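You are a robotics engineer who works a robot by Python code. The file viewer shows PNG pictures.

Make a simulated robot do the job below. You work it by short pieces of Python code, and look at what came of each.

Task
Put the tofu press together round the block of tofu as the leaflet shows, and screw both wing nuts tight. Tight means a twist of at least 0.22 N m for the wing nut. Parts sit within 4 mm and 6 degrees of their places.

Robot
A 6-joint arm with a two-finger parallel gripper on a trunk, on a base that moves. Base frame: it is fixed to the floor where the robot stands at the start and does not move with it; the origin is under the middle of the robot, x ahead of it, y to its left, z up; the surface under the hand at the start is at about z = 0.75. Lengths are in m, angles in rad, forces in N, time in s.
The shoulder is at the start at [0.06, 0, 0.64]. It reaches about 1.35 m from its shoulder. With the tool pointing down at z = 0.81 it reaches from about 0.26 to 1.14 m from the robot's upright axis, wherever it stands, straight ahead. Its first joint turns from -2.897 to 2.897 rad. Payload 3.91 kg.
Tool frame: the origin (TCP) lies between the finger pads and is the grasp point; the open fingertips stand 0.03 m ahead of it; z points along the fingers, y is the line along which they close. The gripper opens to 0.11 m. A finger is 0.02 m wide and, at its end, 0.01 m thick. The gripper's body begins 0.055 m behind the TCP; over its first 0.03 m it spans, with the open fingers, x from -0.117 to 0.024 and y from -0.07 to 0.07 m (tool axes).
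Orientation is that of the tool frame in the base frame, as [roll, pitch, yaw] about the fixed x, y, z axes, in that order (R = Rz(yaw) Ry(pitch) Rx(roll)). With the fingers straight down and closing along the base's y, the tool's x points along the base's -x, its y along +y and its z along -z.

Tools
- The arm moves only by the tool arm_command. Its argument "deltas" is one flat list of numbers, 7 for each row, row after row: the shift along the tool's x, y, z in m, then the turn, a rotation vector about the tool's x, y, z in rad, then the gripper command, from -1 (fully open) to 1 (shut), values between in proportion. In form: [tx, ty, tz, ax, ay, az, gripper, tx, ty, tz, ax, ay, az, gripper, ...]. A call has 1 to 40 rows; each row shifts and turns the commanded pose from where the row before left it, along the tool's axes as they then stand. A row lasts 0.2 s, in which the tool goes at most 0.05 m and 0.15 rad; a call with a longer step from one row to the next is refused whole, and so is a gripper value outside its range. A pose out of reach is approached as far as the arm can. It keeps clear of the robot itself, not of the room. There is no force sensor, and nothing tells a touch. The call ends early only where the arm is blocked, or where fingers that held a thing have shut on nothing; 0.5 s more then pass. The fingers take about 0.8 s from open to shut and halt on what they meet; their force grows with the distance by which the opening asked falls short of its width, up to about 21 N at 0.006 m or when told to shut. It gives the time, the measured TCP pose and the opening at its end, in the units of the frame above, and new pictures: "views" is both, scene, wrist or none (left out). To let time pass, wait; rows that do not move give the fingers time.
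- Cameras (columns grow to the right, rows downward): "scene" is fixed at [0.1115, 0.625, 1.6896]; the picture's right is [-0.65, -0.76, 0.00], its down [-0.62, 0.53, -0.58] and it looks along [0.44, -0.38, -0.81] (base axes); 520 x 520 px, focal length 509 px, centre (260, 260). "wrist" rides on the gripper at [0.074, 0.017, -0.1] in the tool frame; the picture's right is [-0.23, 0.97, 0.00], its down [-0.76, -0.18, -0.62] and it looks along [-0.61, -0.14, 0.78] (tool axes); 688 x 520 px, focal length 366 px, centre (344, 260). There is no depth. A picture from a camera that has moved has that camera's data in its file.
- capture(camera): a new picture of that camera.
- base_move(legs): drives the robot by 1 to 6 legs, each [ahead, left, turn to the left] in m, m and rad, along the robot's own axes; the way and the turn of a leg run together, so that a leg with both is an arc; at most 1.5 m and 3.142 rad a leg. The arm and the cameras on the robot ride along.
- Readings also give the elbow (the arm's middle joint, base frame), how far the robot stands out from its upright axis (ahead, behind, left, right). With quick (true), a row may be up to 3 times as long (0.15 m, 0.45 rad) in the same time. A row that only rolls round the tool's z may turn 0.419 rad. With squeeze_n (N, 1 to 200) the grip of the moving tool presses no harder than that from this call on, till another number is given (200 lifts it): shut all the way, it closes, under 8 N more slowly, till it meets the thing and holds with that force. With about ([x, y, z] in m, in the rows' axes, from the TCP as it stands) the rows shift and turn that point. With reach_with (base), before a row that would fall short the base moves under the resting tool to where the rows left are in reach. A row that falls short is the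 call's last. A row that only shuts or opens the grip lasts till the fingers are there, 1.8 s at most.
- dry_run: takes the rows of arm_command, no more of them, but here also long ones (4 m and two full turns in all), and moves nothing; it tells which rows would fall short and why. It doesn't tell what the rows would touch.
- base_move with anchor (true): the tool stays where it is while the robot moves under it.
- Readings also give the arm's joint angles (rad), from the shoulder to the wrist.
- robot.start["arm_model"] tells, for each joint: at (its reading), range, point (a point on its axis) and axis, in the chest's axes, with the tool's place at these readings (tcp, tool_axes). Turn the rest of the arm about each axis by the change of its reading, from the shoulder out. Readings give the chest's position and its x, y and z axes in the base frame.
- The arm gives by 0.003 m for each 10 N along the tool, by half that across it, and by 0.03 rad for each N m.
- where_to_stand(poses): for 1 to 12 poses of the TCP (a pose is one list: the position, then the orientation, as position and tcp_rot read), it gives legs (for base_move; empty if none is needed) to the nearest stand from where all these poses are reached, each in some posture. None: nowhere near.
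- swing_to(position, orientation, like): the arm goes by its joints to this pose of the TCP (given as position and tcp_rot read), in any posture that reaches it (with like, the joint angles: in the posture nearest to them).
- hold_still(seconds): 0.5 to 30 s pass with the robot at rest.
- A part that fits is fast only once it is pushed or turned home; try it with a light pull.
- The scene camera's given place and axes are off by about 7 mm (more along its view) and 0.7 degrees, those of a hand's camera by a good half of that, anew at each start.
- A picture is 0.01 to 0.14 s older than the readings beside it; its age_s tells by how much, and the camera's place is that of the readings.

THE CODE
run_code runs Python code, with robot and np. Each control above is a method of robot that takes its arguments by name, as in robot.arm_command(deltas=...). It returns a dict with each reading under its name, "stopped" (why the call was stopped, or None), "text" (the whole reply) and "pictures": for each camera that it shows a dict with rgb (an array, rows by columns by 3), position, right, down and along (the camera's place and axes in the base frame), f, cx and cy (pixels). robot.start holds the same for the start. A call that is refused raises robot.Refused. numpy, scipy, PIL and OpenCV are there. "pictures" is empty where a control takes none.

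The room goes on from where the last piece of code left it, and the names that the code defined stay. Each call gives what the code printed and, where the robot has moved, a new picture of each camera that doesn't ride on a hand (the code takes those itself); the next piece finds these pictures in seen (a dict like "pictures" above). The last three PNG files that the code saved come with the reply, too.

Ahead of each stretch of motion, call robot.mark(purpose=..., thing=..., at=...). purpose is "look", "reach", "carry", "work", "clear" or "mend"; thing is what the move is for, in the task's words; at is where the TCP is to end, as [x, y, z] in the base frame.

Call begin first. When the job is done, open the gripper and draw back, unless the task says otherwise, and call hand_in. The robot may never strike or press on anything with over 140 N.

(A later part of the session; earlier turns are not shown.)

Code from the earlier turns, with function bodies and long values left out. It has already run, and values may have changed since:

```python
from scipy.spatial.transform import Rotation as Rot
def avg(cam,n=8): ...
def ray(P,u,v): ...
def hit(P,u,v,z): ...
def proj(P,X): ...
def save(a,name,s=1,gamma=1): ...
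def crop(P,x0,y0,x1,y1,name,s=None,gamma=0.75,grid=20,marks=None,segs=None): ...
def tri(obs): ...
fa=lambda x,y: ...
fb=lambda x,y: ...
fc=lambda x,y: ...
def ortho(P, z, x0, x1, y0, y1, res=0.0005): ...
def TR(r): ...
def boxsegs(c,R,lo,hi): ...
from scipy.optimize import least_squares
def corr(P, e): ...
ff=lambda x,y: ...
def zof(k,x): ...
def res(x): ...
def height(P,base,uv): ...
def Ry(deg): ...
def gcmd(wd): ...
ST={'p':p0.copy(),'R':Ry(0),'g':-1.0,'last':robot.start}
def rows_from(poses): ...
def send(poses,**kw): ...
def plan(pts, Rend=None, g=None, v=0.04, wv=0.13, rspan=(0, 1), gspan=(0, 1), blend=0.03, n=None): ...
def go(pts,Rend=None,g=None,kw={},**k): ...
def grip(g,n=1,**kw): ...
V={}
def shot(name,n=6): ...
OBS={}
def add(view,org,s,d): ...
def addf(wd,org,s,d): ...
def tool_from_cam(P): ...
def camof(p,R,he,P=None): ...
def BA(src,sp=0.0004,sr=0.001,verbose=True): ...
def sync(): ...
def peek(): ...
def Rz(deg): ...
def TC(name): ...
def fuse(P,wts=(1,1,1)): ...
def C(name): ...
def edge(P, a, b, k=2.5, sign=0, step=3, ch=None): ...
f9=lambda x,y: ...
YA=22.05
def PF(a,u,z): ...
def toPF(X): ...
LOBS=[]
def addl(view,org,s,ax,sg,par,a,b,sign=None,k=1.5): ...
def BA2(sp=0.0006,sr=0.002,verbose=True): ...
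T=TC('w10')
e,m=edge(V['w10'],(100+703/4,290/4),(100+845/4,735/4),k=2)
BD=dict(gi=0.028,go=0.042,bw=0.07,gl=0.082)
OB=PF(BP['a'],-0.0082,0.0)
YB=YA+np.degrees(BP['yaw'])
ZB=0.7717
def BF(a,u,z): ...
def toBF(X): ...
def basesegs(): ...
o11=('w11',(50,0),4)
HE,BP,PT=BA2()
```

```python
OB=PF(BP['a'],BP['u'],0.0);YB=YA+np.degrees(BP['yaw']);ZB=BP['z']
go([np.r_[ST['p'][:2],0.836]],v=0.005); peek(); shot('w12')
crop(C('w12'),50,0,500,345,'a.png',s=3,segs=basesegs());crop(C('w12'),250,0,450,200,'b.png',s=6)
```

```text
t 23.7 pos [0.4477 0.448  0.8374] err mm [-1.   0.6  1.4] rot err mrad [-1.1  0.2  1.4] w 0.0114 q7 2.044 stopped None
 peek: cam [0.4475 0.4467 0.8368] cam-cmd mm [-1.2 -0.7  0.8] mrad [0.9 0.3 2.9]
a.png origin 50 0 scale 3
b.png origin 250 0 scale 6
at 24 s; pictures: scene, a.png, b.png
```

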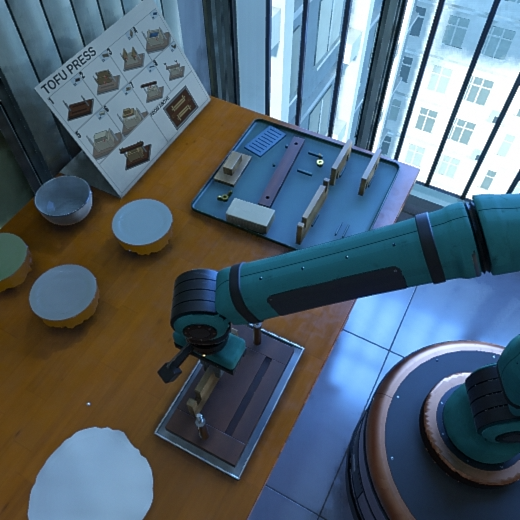

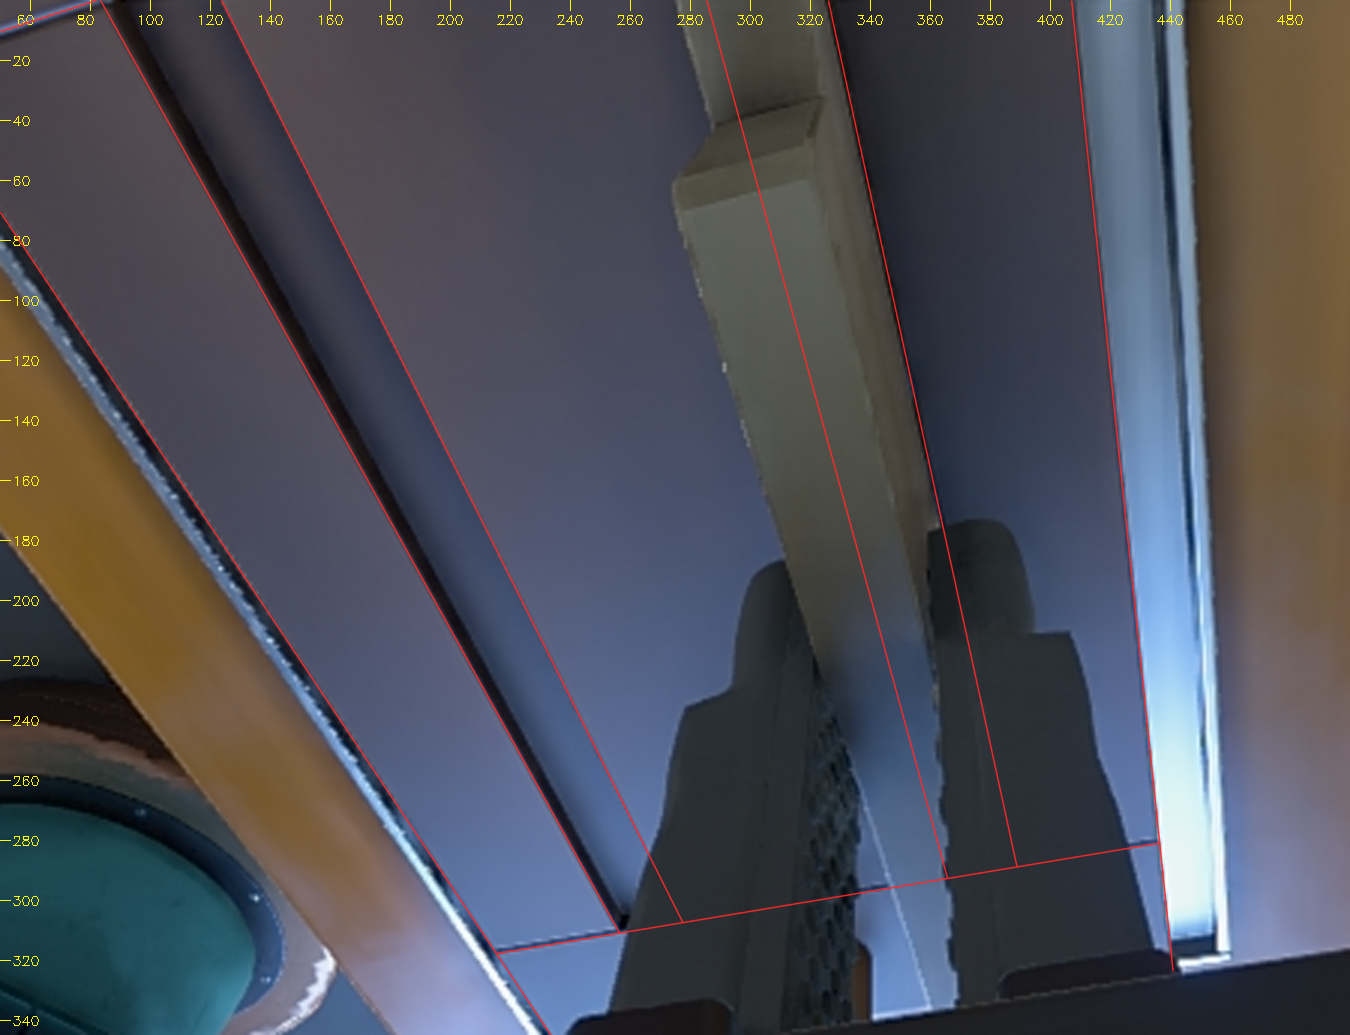

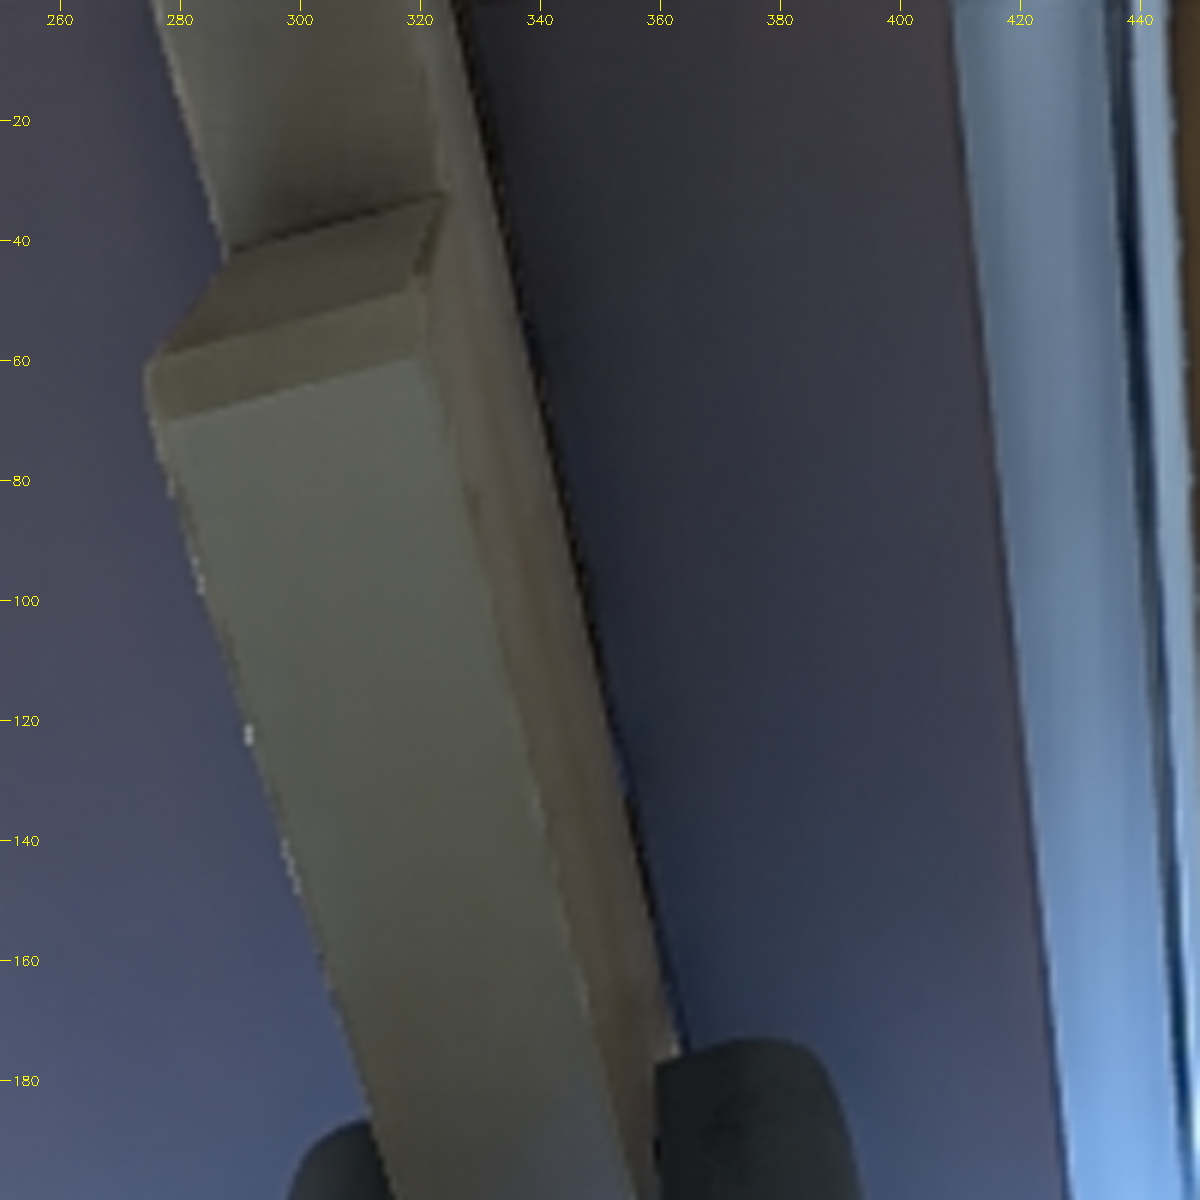

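```python
ST['p']=ST['p']+[-0.001,-0.0004,0]
robot.mark(purpose='work',thing='first long wall',at=[*ST['p'][:2].tolist(),0.837])
go([np.r_[ST['p'][:2],0.8335]],n=2); peek(); shot('w13',3)
robot.mark(purpose='clear',thing='first long wall',at=[*ST['p'][:2].tolist(),0.89])
xy=ST['p'][:2].copy()
send([(np.r_[xy,0.837],ST['R'],1.0),(np.r_[xy,0.837],ST['R'],gcmd(0.034))])
cB=np.mean([PT['LB%d'%i] for i in(1,2,3,4)],0);print(cB)
robot.mark(purpose='reach',thing='second long wall',at=[cB[0],cB[1],0.823])
go([np.r_[xy,0.955],np.r_[cB[:2],0.955],np.r_[cB[:2],0.86]],Ry(-67.2),blend=[0.06,0.07]); peek(); shot('w14')
crop(C('w13'),50,0,500,345,'a.png',s=3,segs=basesegs());crop(C('w14'),200,0,620,345,'b.png',s=4,marks=list(PT.values()))
S3=avg('scene',8);crop(S3,145,290,315,490,'c.png',s=6)
```

```text
t 24.2 pos [0.4477 0.4479 0.8372] err mm [-0.   0.9  3.7] rot err mrad [0.7 0.9 1.4] w 0.0114 q7 2.042 stopped None
 peek: cam [0.4476 0.4466 0.8366] cam-cmd mm [-0.1 -0.4  3.1] mrad [2.  0.5 3.2]
t 25.0 pos [0.4482 0.4479 0.8376] err mm [0.5 0.9 0.6] rot err mrad [0.5 4.1 1.4] w 0.0345 q7 2.04 stopped None
[0.6152 0.0361 0.816 ]
t 30.2 pos [0.6139 0.0352 0.86  ] err mm [-1.3 -0.9  0. ] rot err mrad [ 3.5  1.9 -1.7] w 0.0345 q7 1.236 stopped None
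 peek: cam [0.614  0.0343 0.8607] cam-cmd mm [-1.3 -1.8  0.7] mrad [ 2.7  0.6 -0.5]
a.png origin 50 0 scale 3
b.png origin 200 0 scale 4
c.png origin 145 290 scale 6
at 30 s; pictures: scene, a.png, b.png, c.png
```

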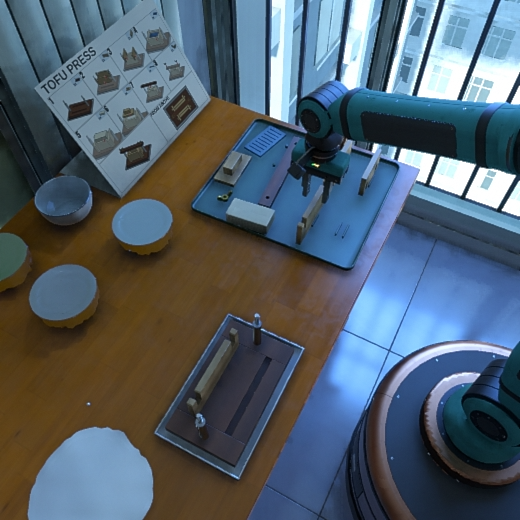

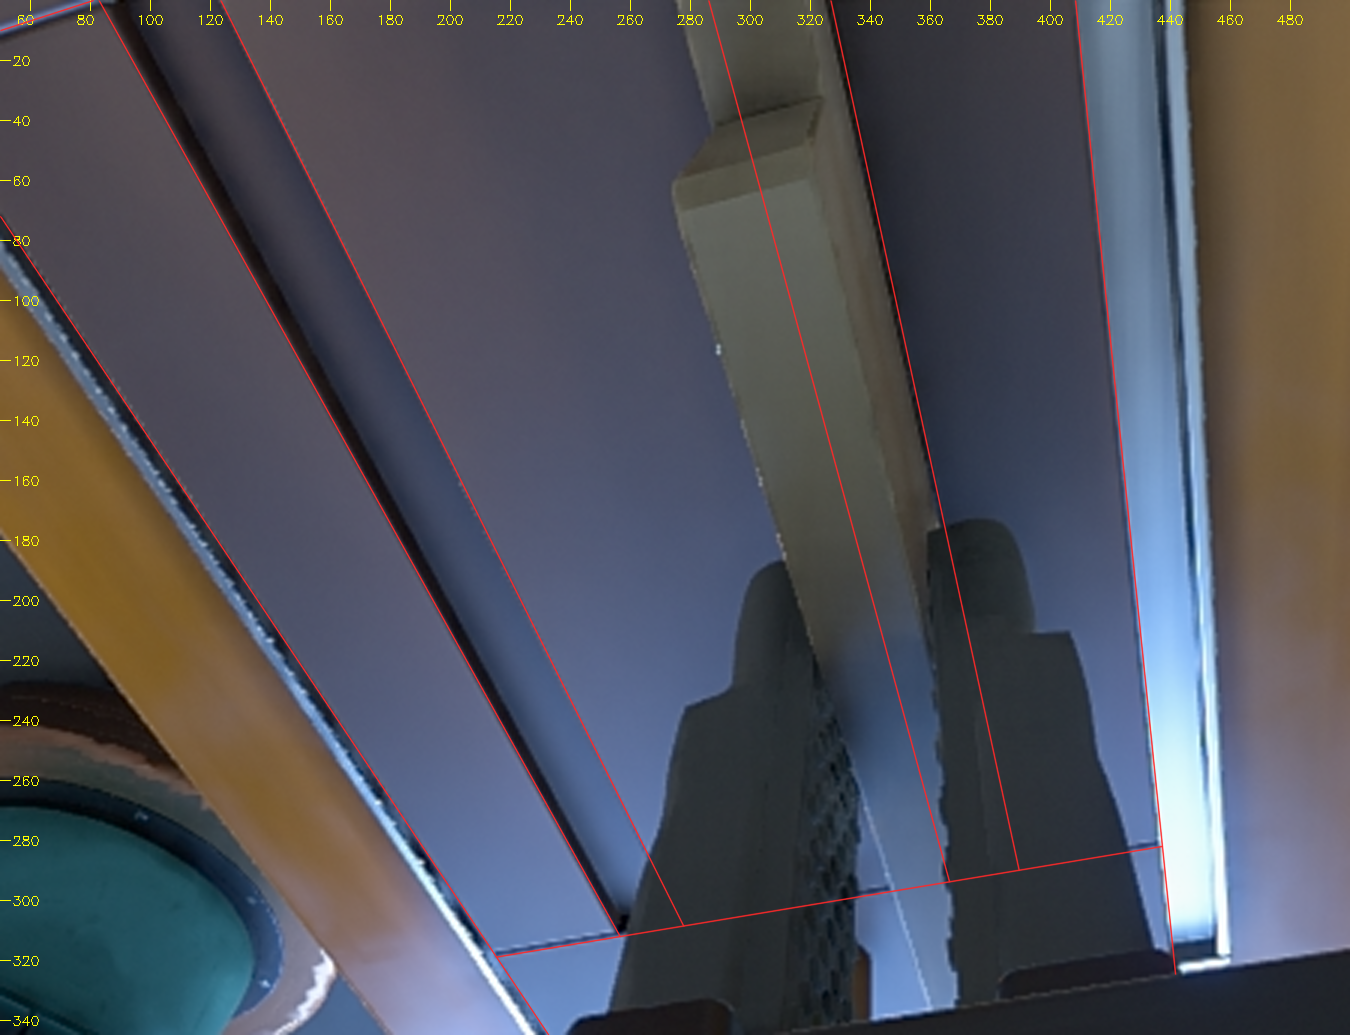

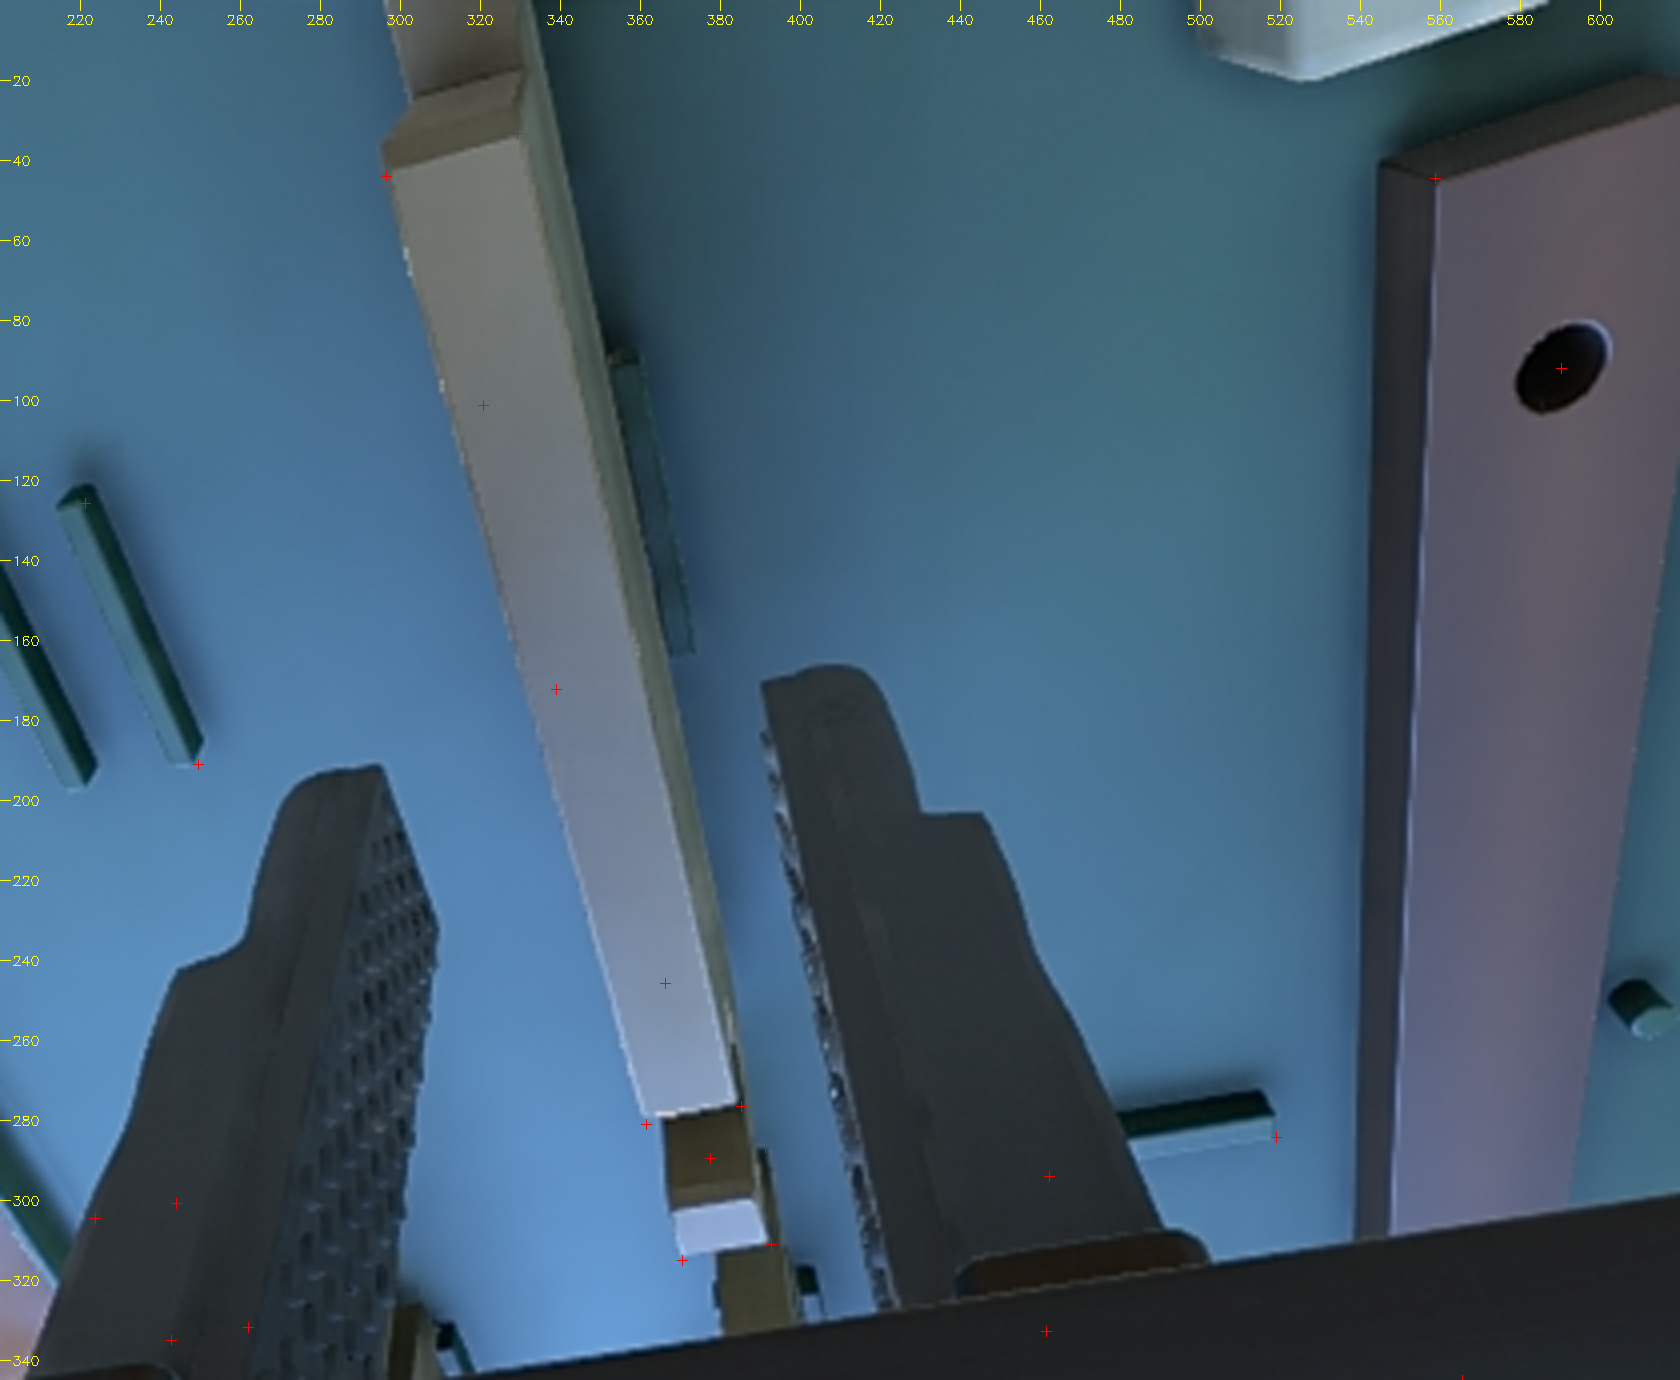

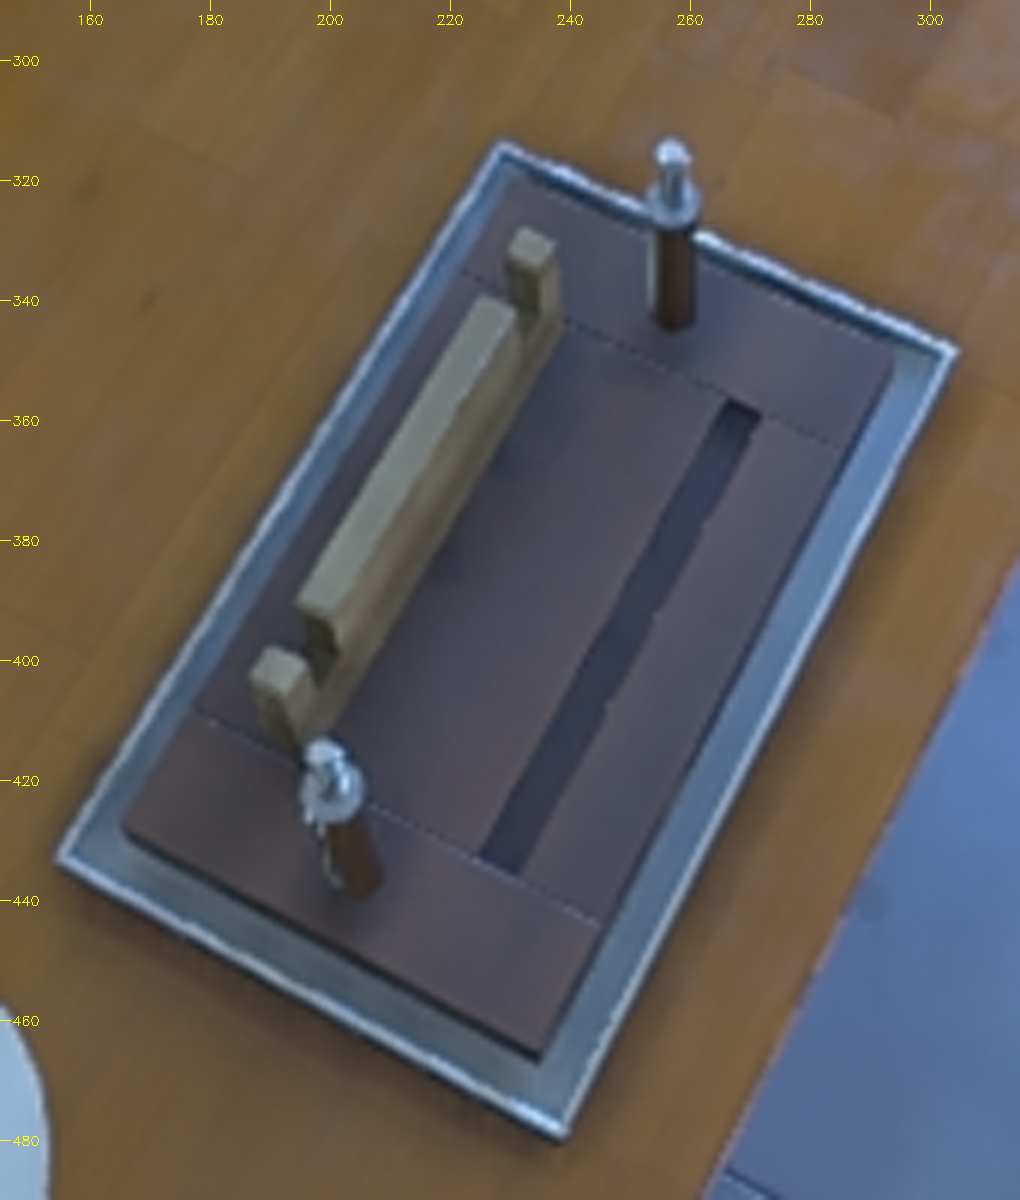

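```python
add('w14',(200,0),4,{'LB2':(390,174),'LB1':(520,136),'LB3':(645,1117),'LB4':(739,1102),'LBe3':(680,1255),'LBe4':(769,1243),'barh1':(1564,366),'barc2':(1438,183),'rib2':(1277,1136),'rbA1':(197,763)})
T=TC('w14');q=np.array([hit(T,*OBS['LB%d'%i]['w14'],0.0445) for i in(1,2,3,4)]);print(q,q.mean(0))
d=ST['R']@np.r_[q.mean(0)[:2],0];print(d)
assert np.linalg.norm(d)<0.003
xy=ST['p'][:2]+d[:2]
go([np.r_[xy,0.823]],v=0.02); peek()
grip(1.0,2); shot('w15',4)
robot.mark(purpose='carry',thing='second long wall',at=BF(-0.035,0,0.837).tolist())
def lift_then(dz,pts,Rend=None,**k):
    s=dict(ST); pre=[(ST['p']+[0,0,z],ST['R'],ST['g']) for z in dz]; ST['p']=pre[-1][0]
    rest=plan(pts,Rend,**k); ST.update(s); return send(pre+rest)
r=lift_then([0.002,0.005,0.009],[np.r_[xy,0.975],BF(-0.035,0,0.975),BF(-0.035,0,0.852)],Ry(YB-90),blend=[0.09,0.035],v=0.035)
peek(); shot('w16')
crop(C('w16'),200,0,650,345,'b.png',s=4);crop(C('w16'),200,0,650,345,'a.png',s=3,segs=basesegs())
```

```text
[[ 0.054   0.0068  0.0445]
 [ 0.0539 -0.0043  0.0445]
 [-0.0524 -0.0048  0.0445]
 [-0.0527  0.0071  0.0445]] [0.0007 0.0012 0.0445]
[ 0.0008  0.0011 -0.    ]
t 31.3 pos [0.6167 0.0372 0.8228] err mm [ 0.6 -0.  -0.2] rot err mrad [ 3.1  3.  -1.7] w 0.0345 q7 1.241 stopped None
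 peek: cam [0.6173 0.036  0.8237] cam-cmd mm [ 1.2 -1.2  0.7] mrad [0.8 1.6 0.5]
t 32.0 pos [0.6149 0.0378 0.8223] err mm [-1.2  0.6 -0.7] rot err mrad [ 1.   5.4 -0.7] w 0.0113 q7 1.241 stopped None
t 39.2 pos [0.3828 0.4224 0.8525] err mm [0.  1.6 0.5] rot err mrad [-1.1  0.2 -5.2] w 0.0113 q7 2.107 stopped None
 peek: cam [0.3847 0.4208 0.8528] cam-cmd mm [1.9 0.  0.8] mrad [-2.   2.8 -5. ]
b.png origin 200 0 scale 4
a.png origin 200 0 scale 3
at 39 s; pictures: scene, b.png, a.png
```

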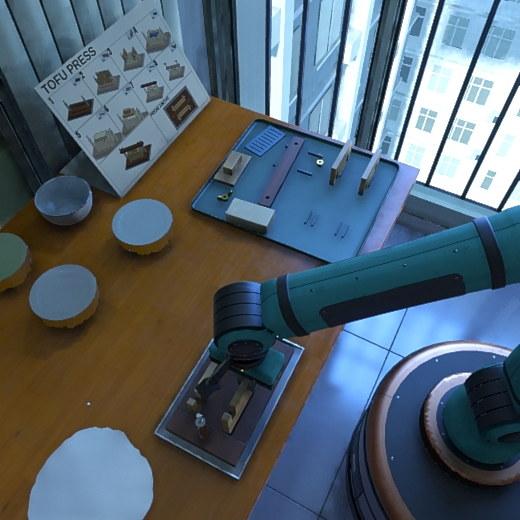

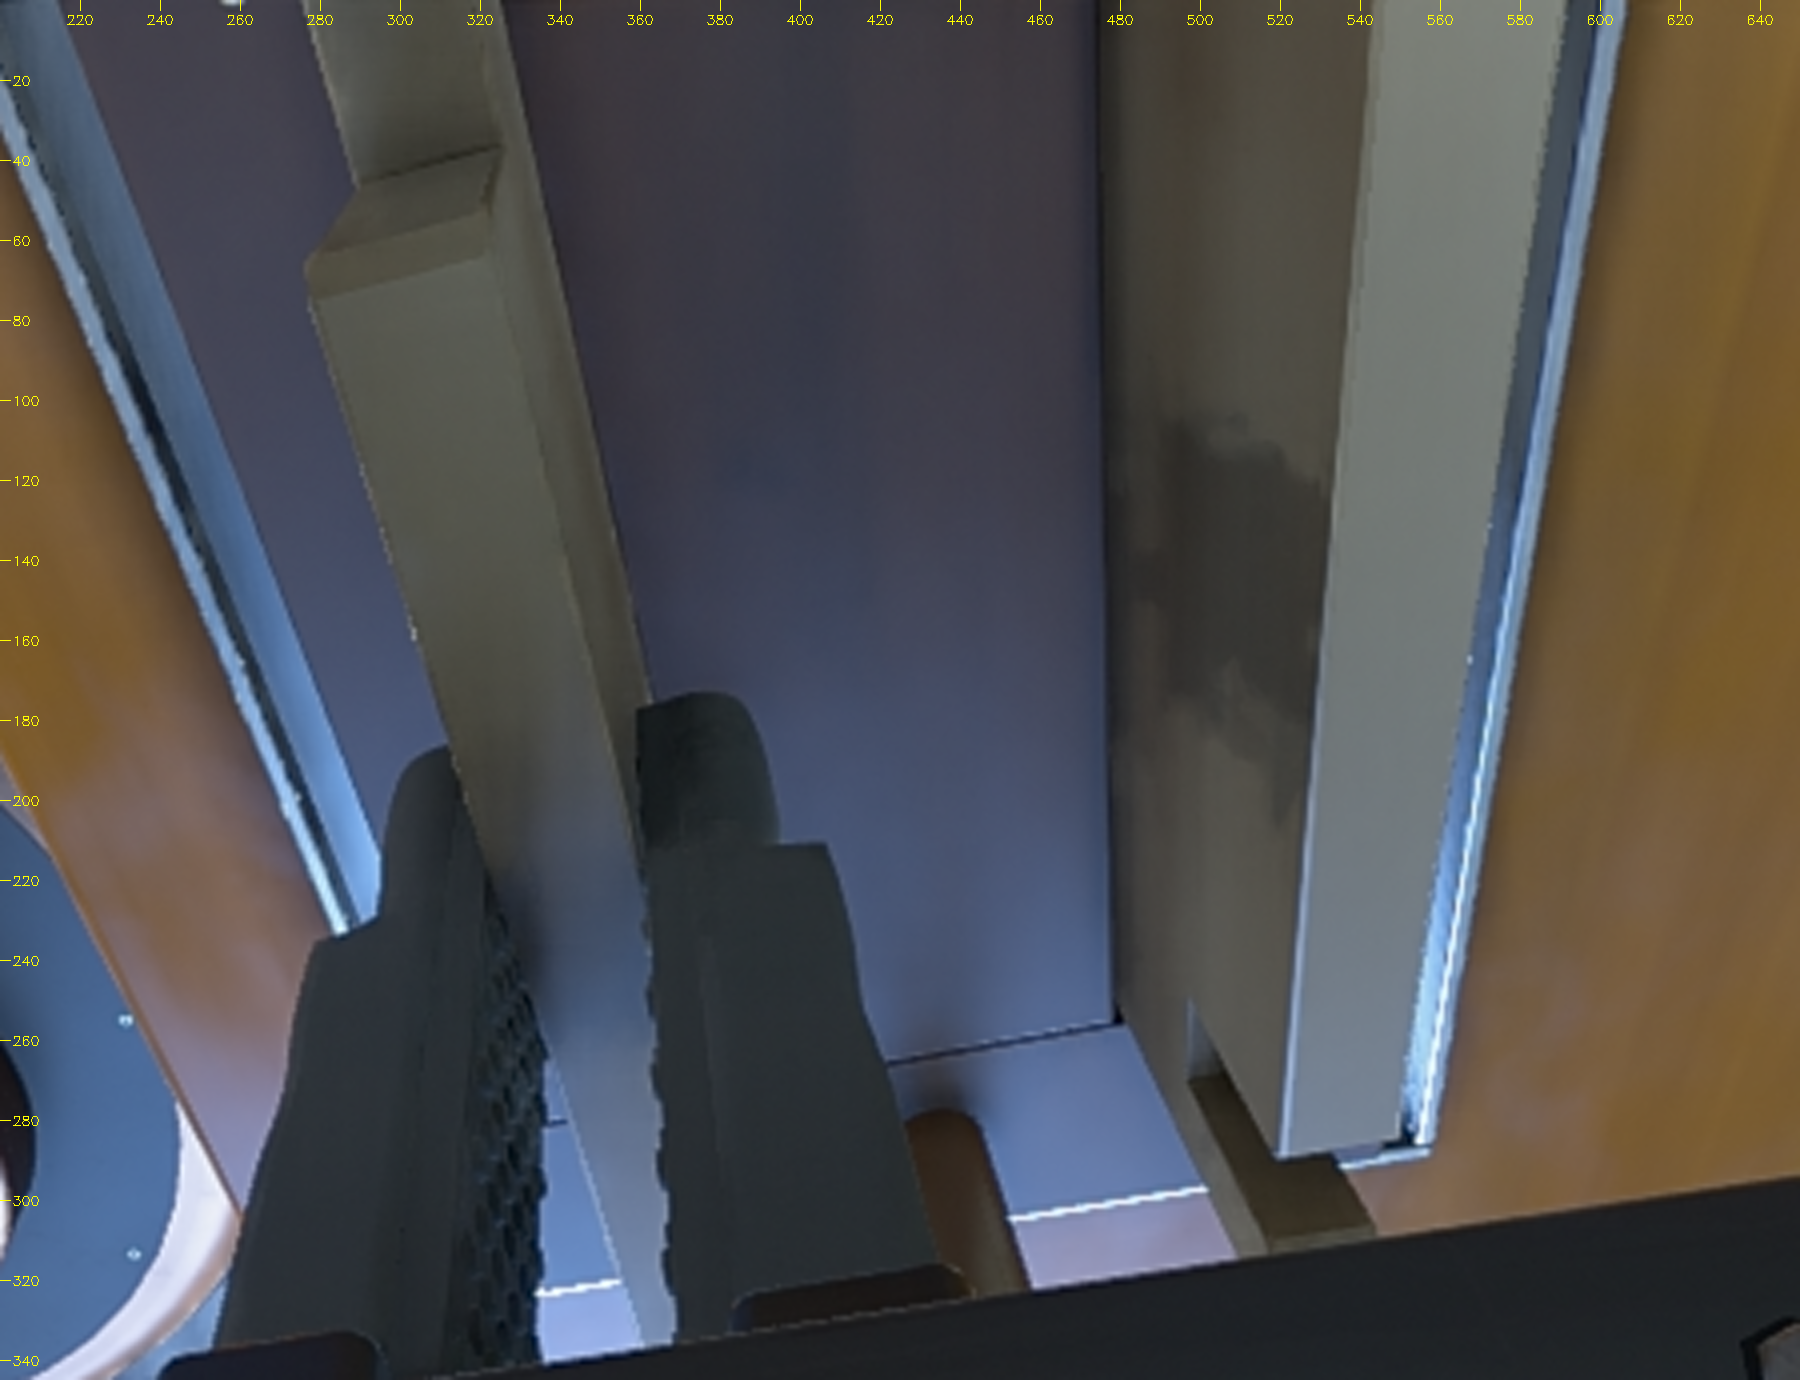

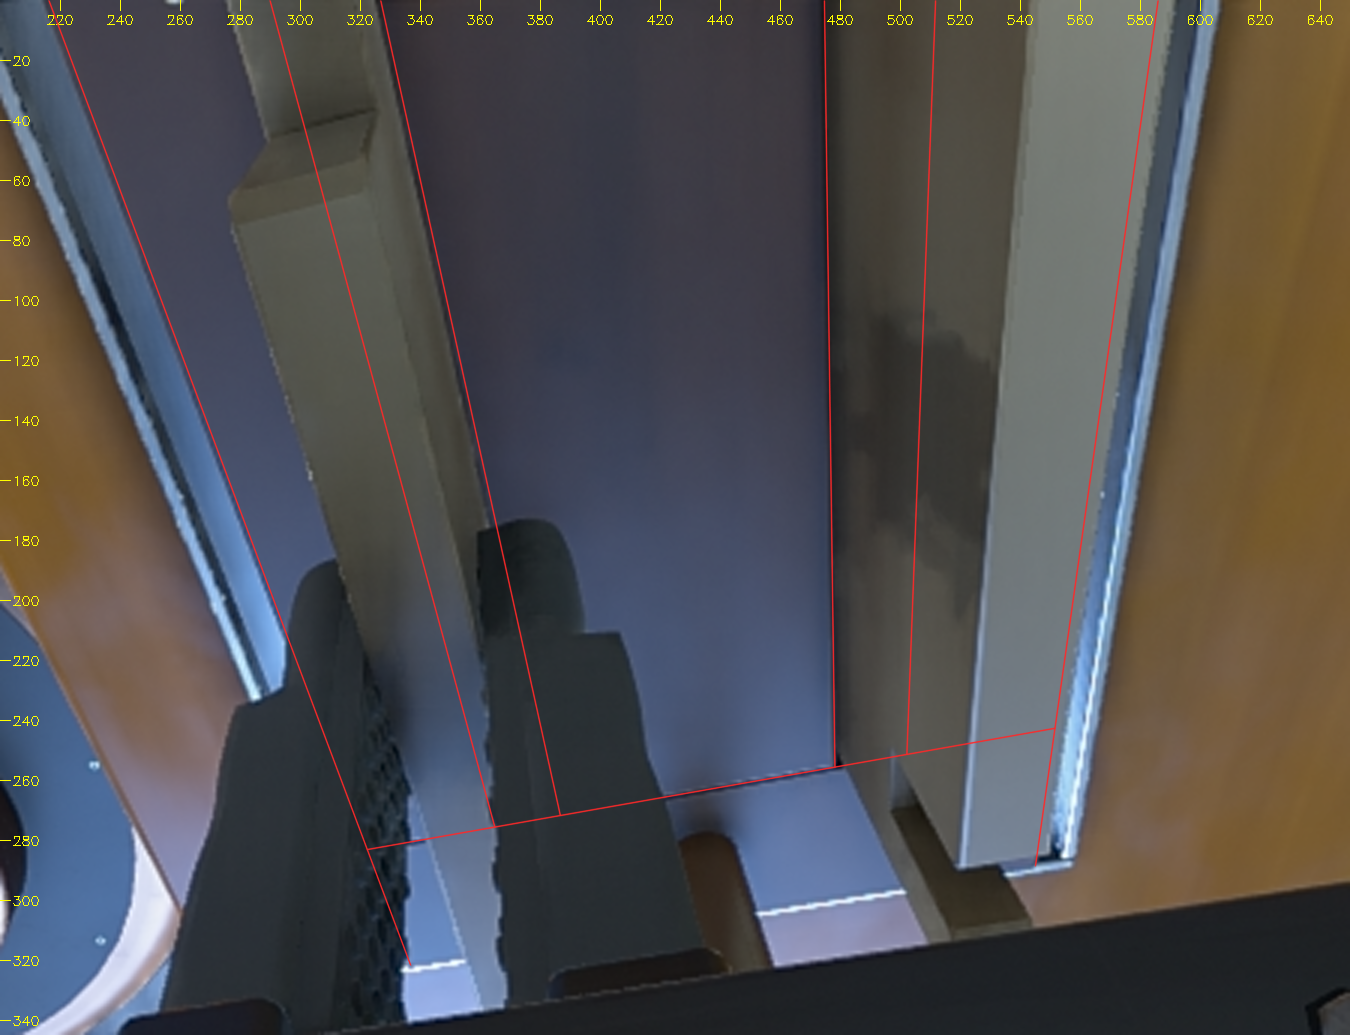

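```python
def locate(view,lines,sp=0.0006,sr=0.002):
    # lines: (axis,value,z,uv) in base-board frame
    b=fuse(V[view])
    def ps(x): return b[0]+x[:3],Rot.from_rotvec(x[3:]).as_matrix()@b[1]
    def f(x):
        P=camof(*ps(x),HE); return np.r_[[(toBF(hit(P,*uv,z))[ax]-val)/0.00025 for ax,val,z,uv in lines],x[:3]/sp,x[3:]/sr]
    o=least_squares(f,np.zeros(6),x_scale=1e-3,loss='soft_l1'); V[view]['pose']=ps(o.x); p,R=ps(o.x)
    print(view,'corr',o.x*1e3,'res',np.round(o.fun[:-6]*0.25,2)); print(' TCP in BF',toBF(p),'tool x in BF',Rz(YB).T@R[:,0],'z',Rz(YB).T@R[:,2]); return p,R
def blines(view): return [(ax,sg*BP[par],ZB,uv) for v,ax,sg,par,uv in LOBS if v==view]
o16=('w16',(200,0),4)
addl(*o16,0,-1,'bw',(60,8),(375,845),-1);addl(*o16,0,1,'gi',(1095,8),(1113,1010),-1,k=1);addl(*o16,1,-1,'gl',(550,1124),(1112,1023))
p,R=locate('w16',blines('w16'))
T=TC('w16');print(hit(T,200+312/4,301/4,0.007),hit(T,200+489/4,254/4,0.007))
e,m=edge(V['w16'],(325.6,2),(362.5,172.5),k=2);print(e,m,[hit(T,*q,0.0705) for q in e])
print(toBF(hit(C('w16'),200+1278/4,1159/4,0.8303)),toBF(hit(C('w16'),200+1396/4,1141/4,0.8303)))
```

```text
w16 bw -1 [-0.  0. -0.  0.] 0.1
w16 gi 1 [-0.5   0.01 -0.51  0.01] 0.09
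w16 corr [ 0.2584  0.4053 -0.2063  1.1492 -0.5677 -0.8204] res [ 0.08 -0.12 -0.12  0.08 -0.16  0.1 ]
 TCP in BF [-0.0338  0.0005  0.8522] tool x in BF [0.0042 1.     0.0003] z [-0.0003  0.0003 -1.    ]
[ 0.0526 -0.0058  0.007 ] [0.0526 0.0057 0.007 ]
[[325.4158   2.0399]
 [362.4147 172.5185]] 0.07516399713579267 [array([0.0612, 0.006 , 0.0705]), array([-0.0079,  0.0058,  0.0705])]
[ 0.0299 -0.0538  0.8303] [ 0.0419 -0.0539  0.8303]
at 39 s; pictures: none, as the robot has not moved
```

```python
d=Rz(YB)@[-0.0012,0.0004,0]; xy=(ST['p']+d)[:2]
go([np.r_[xy,0.848],np.r_[xy,0.836]],Rz(0.24)@ST['R'],v=0.004,blend=0.002,rspan=(0,0.3)); p,R=peek(); shot('w17',4)
crop(C('w17'),200,0,650,345,'a.png',s=3,segs=basesegs())
```

```text
t 40.7 pos [0.382  0.4211 0.8385] err mm [0.5 0.3 2.5] rot err mrad [-2.8  1.6  0.6] w 0.0113 q7 2.101 stopped None
 peek: cam [0.381  0.4198 0.8379] cam-cmd mm [-0.5 -0.9  1.9] mrad [-2.2  2.6 -0.3]
a.png origin 200 0 scale 3
at 41 s; pictures: scene, a.png
```

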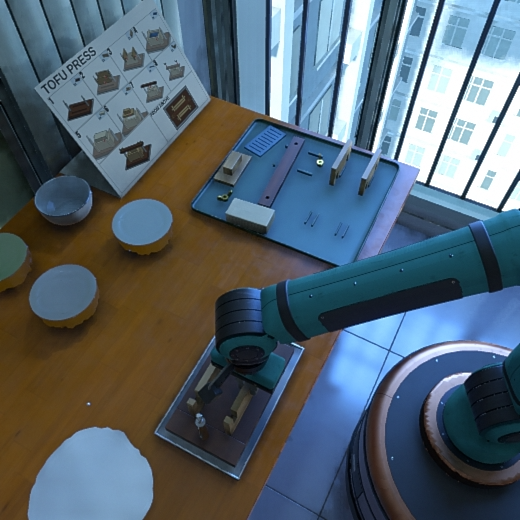

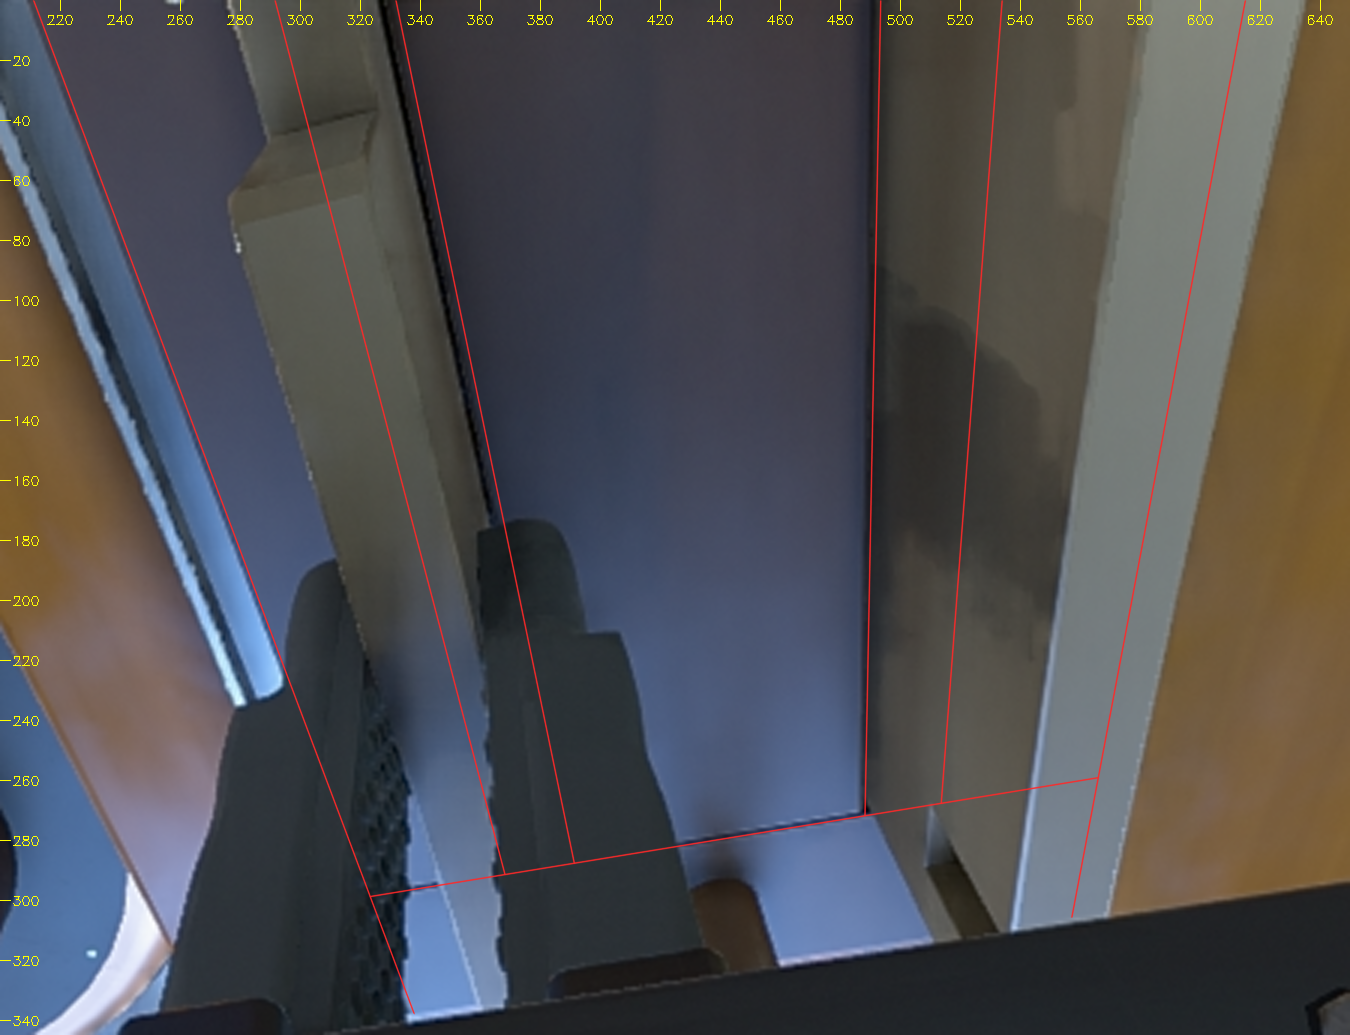

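```python
def hitax(P,u,v,ax,val):
    d=ray(P,u,v);o=np.array(P['position']);return o+d*(val-o[ax])/d[ax]
T=TC('w5');print([hitax(T,*q,0,0.009) for q in[(368,180),(377,215),(384,215),(403,321),(409,328)]])
xy=ST['p'][:2].copy()
robot.mark(purpose='work',thing='second long wall',at=[*xy.tolist(),0.837])
go([np.r_[xy,0.834]],n=1)
robot.mark(purpose='clear',thing='second long wall',at=[*xy.tolist(),0.89])
send([(np.r_[xy,0.8375],ST['R'],1.0),(np.r_[xy,0.8375],ST['R'],gcmd(0.034))])
cE=np.mean([PT['EA%d'%i] for i in(1,2,3,4)],0);print(cE)
robot.mark(purpose='reach',thing='first end wall',at=[cE[0],cE[1],0.820])
go([np.r_[xy,0.95],np.r_[cE[:2],0.95],np.r_[cE[:2],0.856]],Ry(-67.1),blend=[0.06,0.07]); peek(); shot('w18')
crop(C('w18'),220,0,688,345,'b.png',s=4,marks=list(PT.values()))
S3=avg('scene',8);crop(S3,145,290,315,490,'c.png',s=6)
```

```text
[array([0.009 , 0.0097, 0.0275]), array([0.009 , 0.0114, 0.0031]), array([0.009 , 0.0135, 0.0023]), array([ 0.009 ,  0.014 , -0.0407]), array([ 0.009 ,  0.015 , -0.0428])]
t 41.1 pos [0.3821 0.421  0.8384] err mm [0.6 0.2 4.4] rot err mrad [-2.3  2.9  0.6] w 0.0113 q7 2.101 stopped None
t 41.7 pos [0.3823 0.421  0.8388] err mm [0.8 0.2 1.3] rot err mrad [-0.4  3.7 -2.4] w 0.0342 q7 2.1 stopped None
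[ 0.6133 -0.1543  0.8121]
t 48.1 pos [ 0.6129 -0.1534  0.8555] err mm [-0.4  0.9 -0.5] rot err mrad [ 2.5 -0.7 -2.5] w 0.0342 q7 0.899 stopped None
 peek: cam [ 0.6133 -0.1543  0.8565] cam-cmd mm [-0.  -0.   0.5] mrad [ 1.7 -0.7 -0.2]
b.png origin 220 0 scale 4
c.png origin 145 290 scale 6
at 48 s; pictures: scene, b.png, c.png
```

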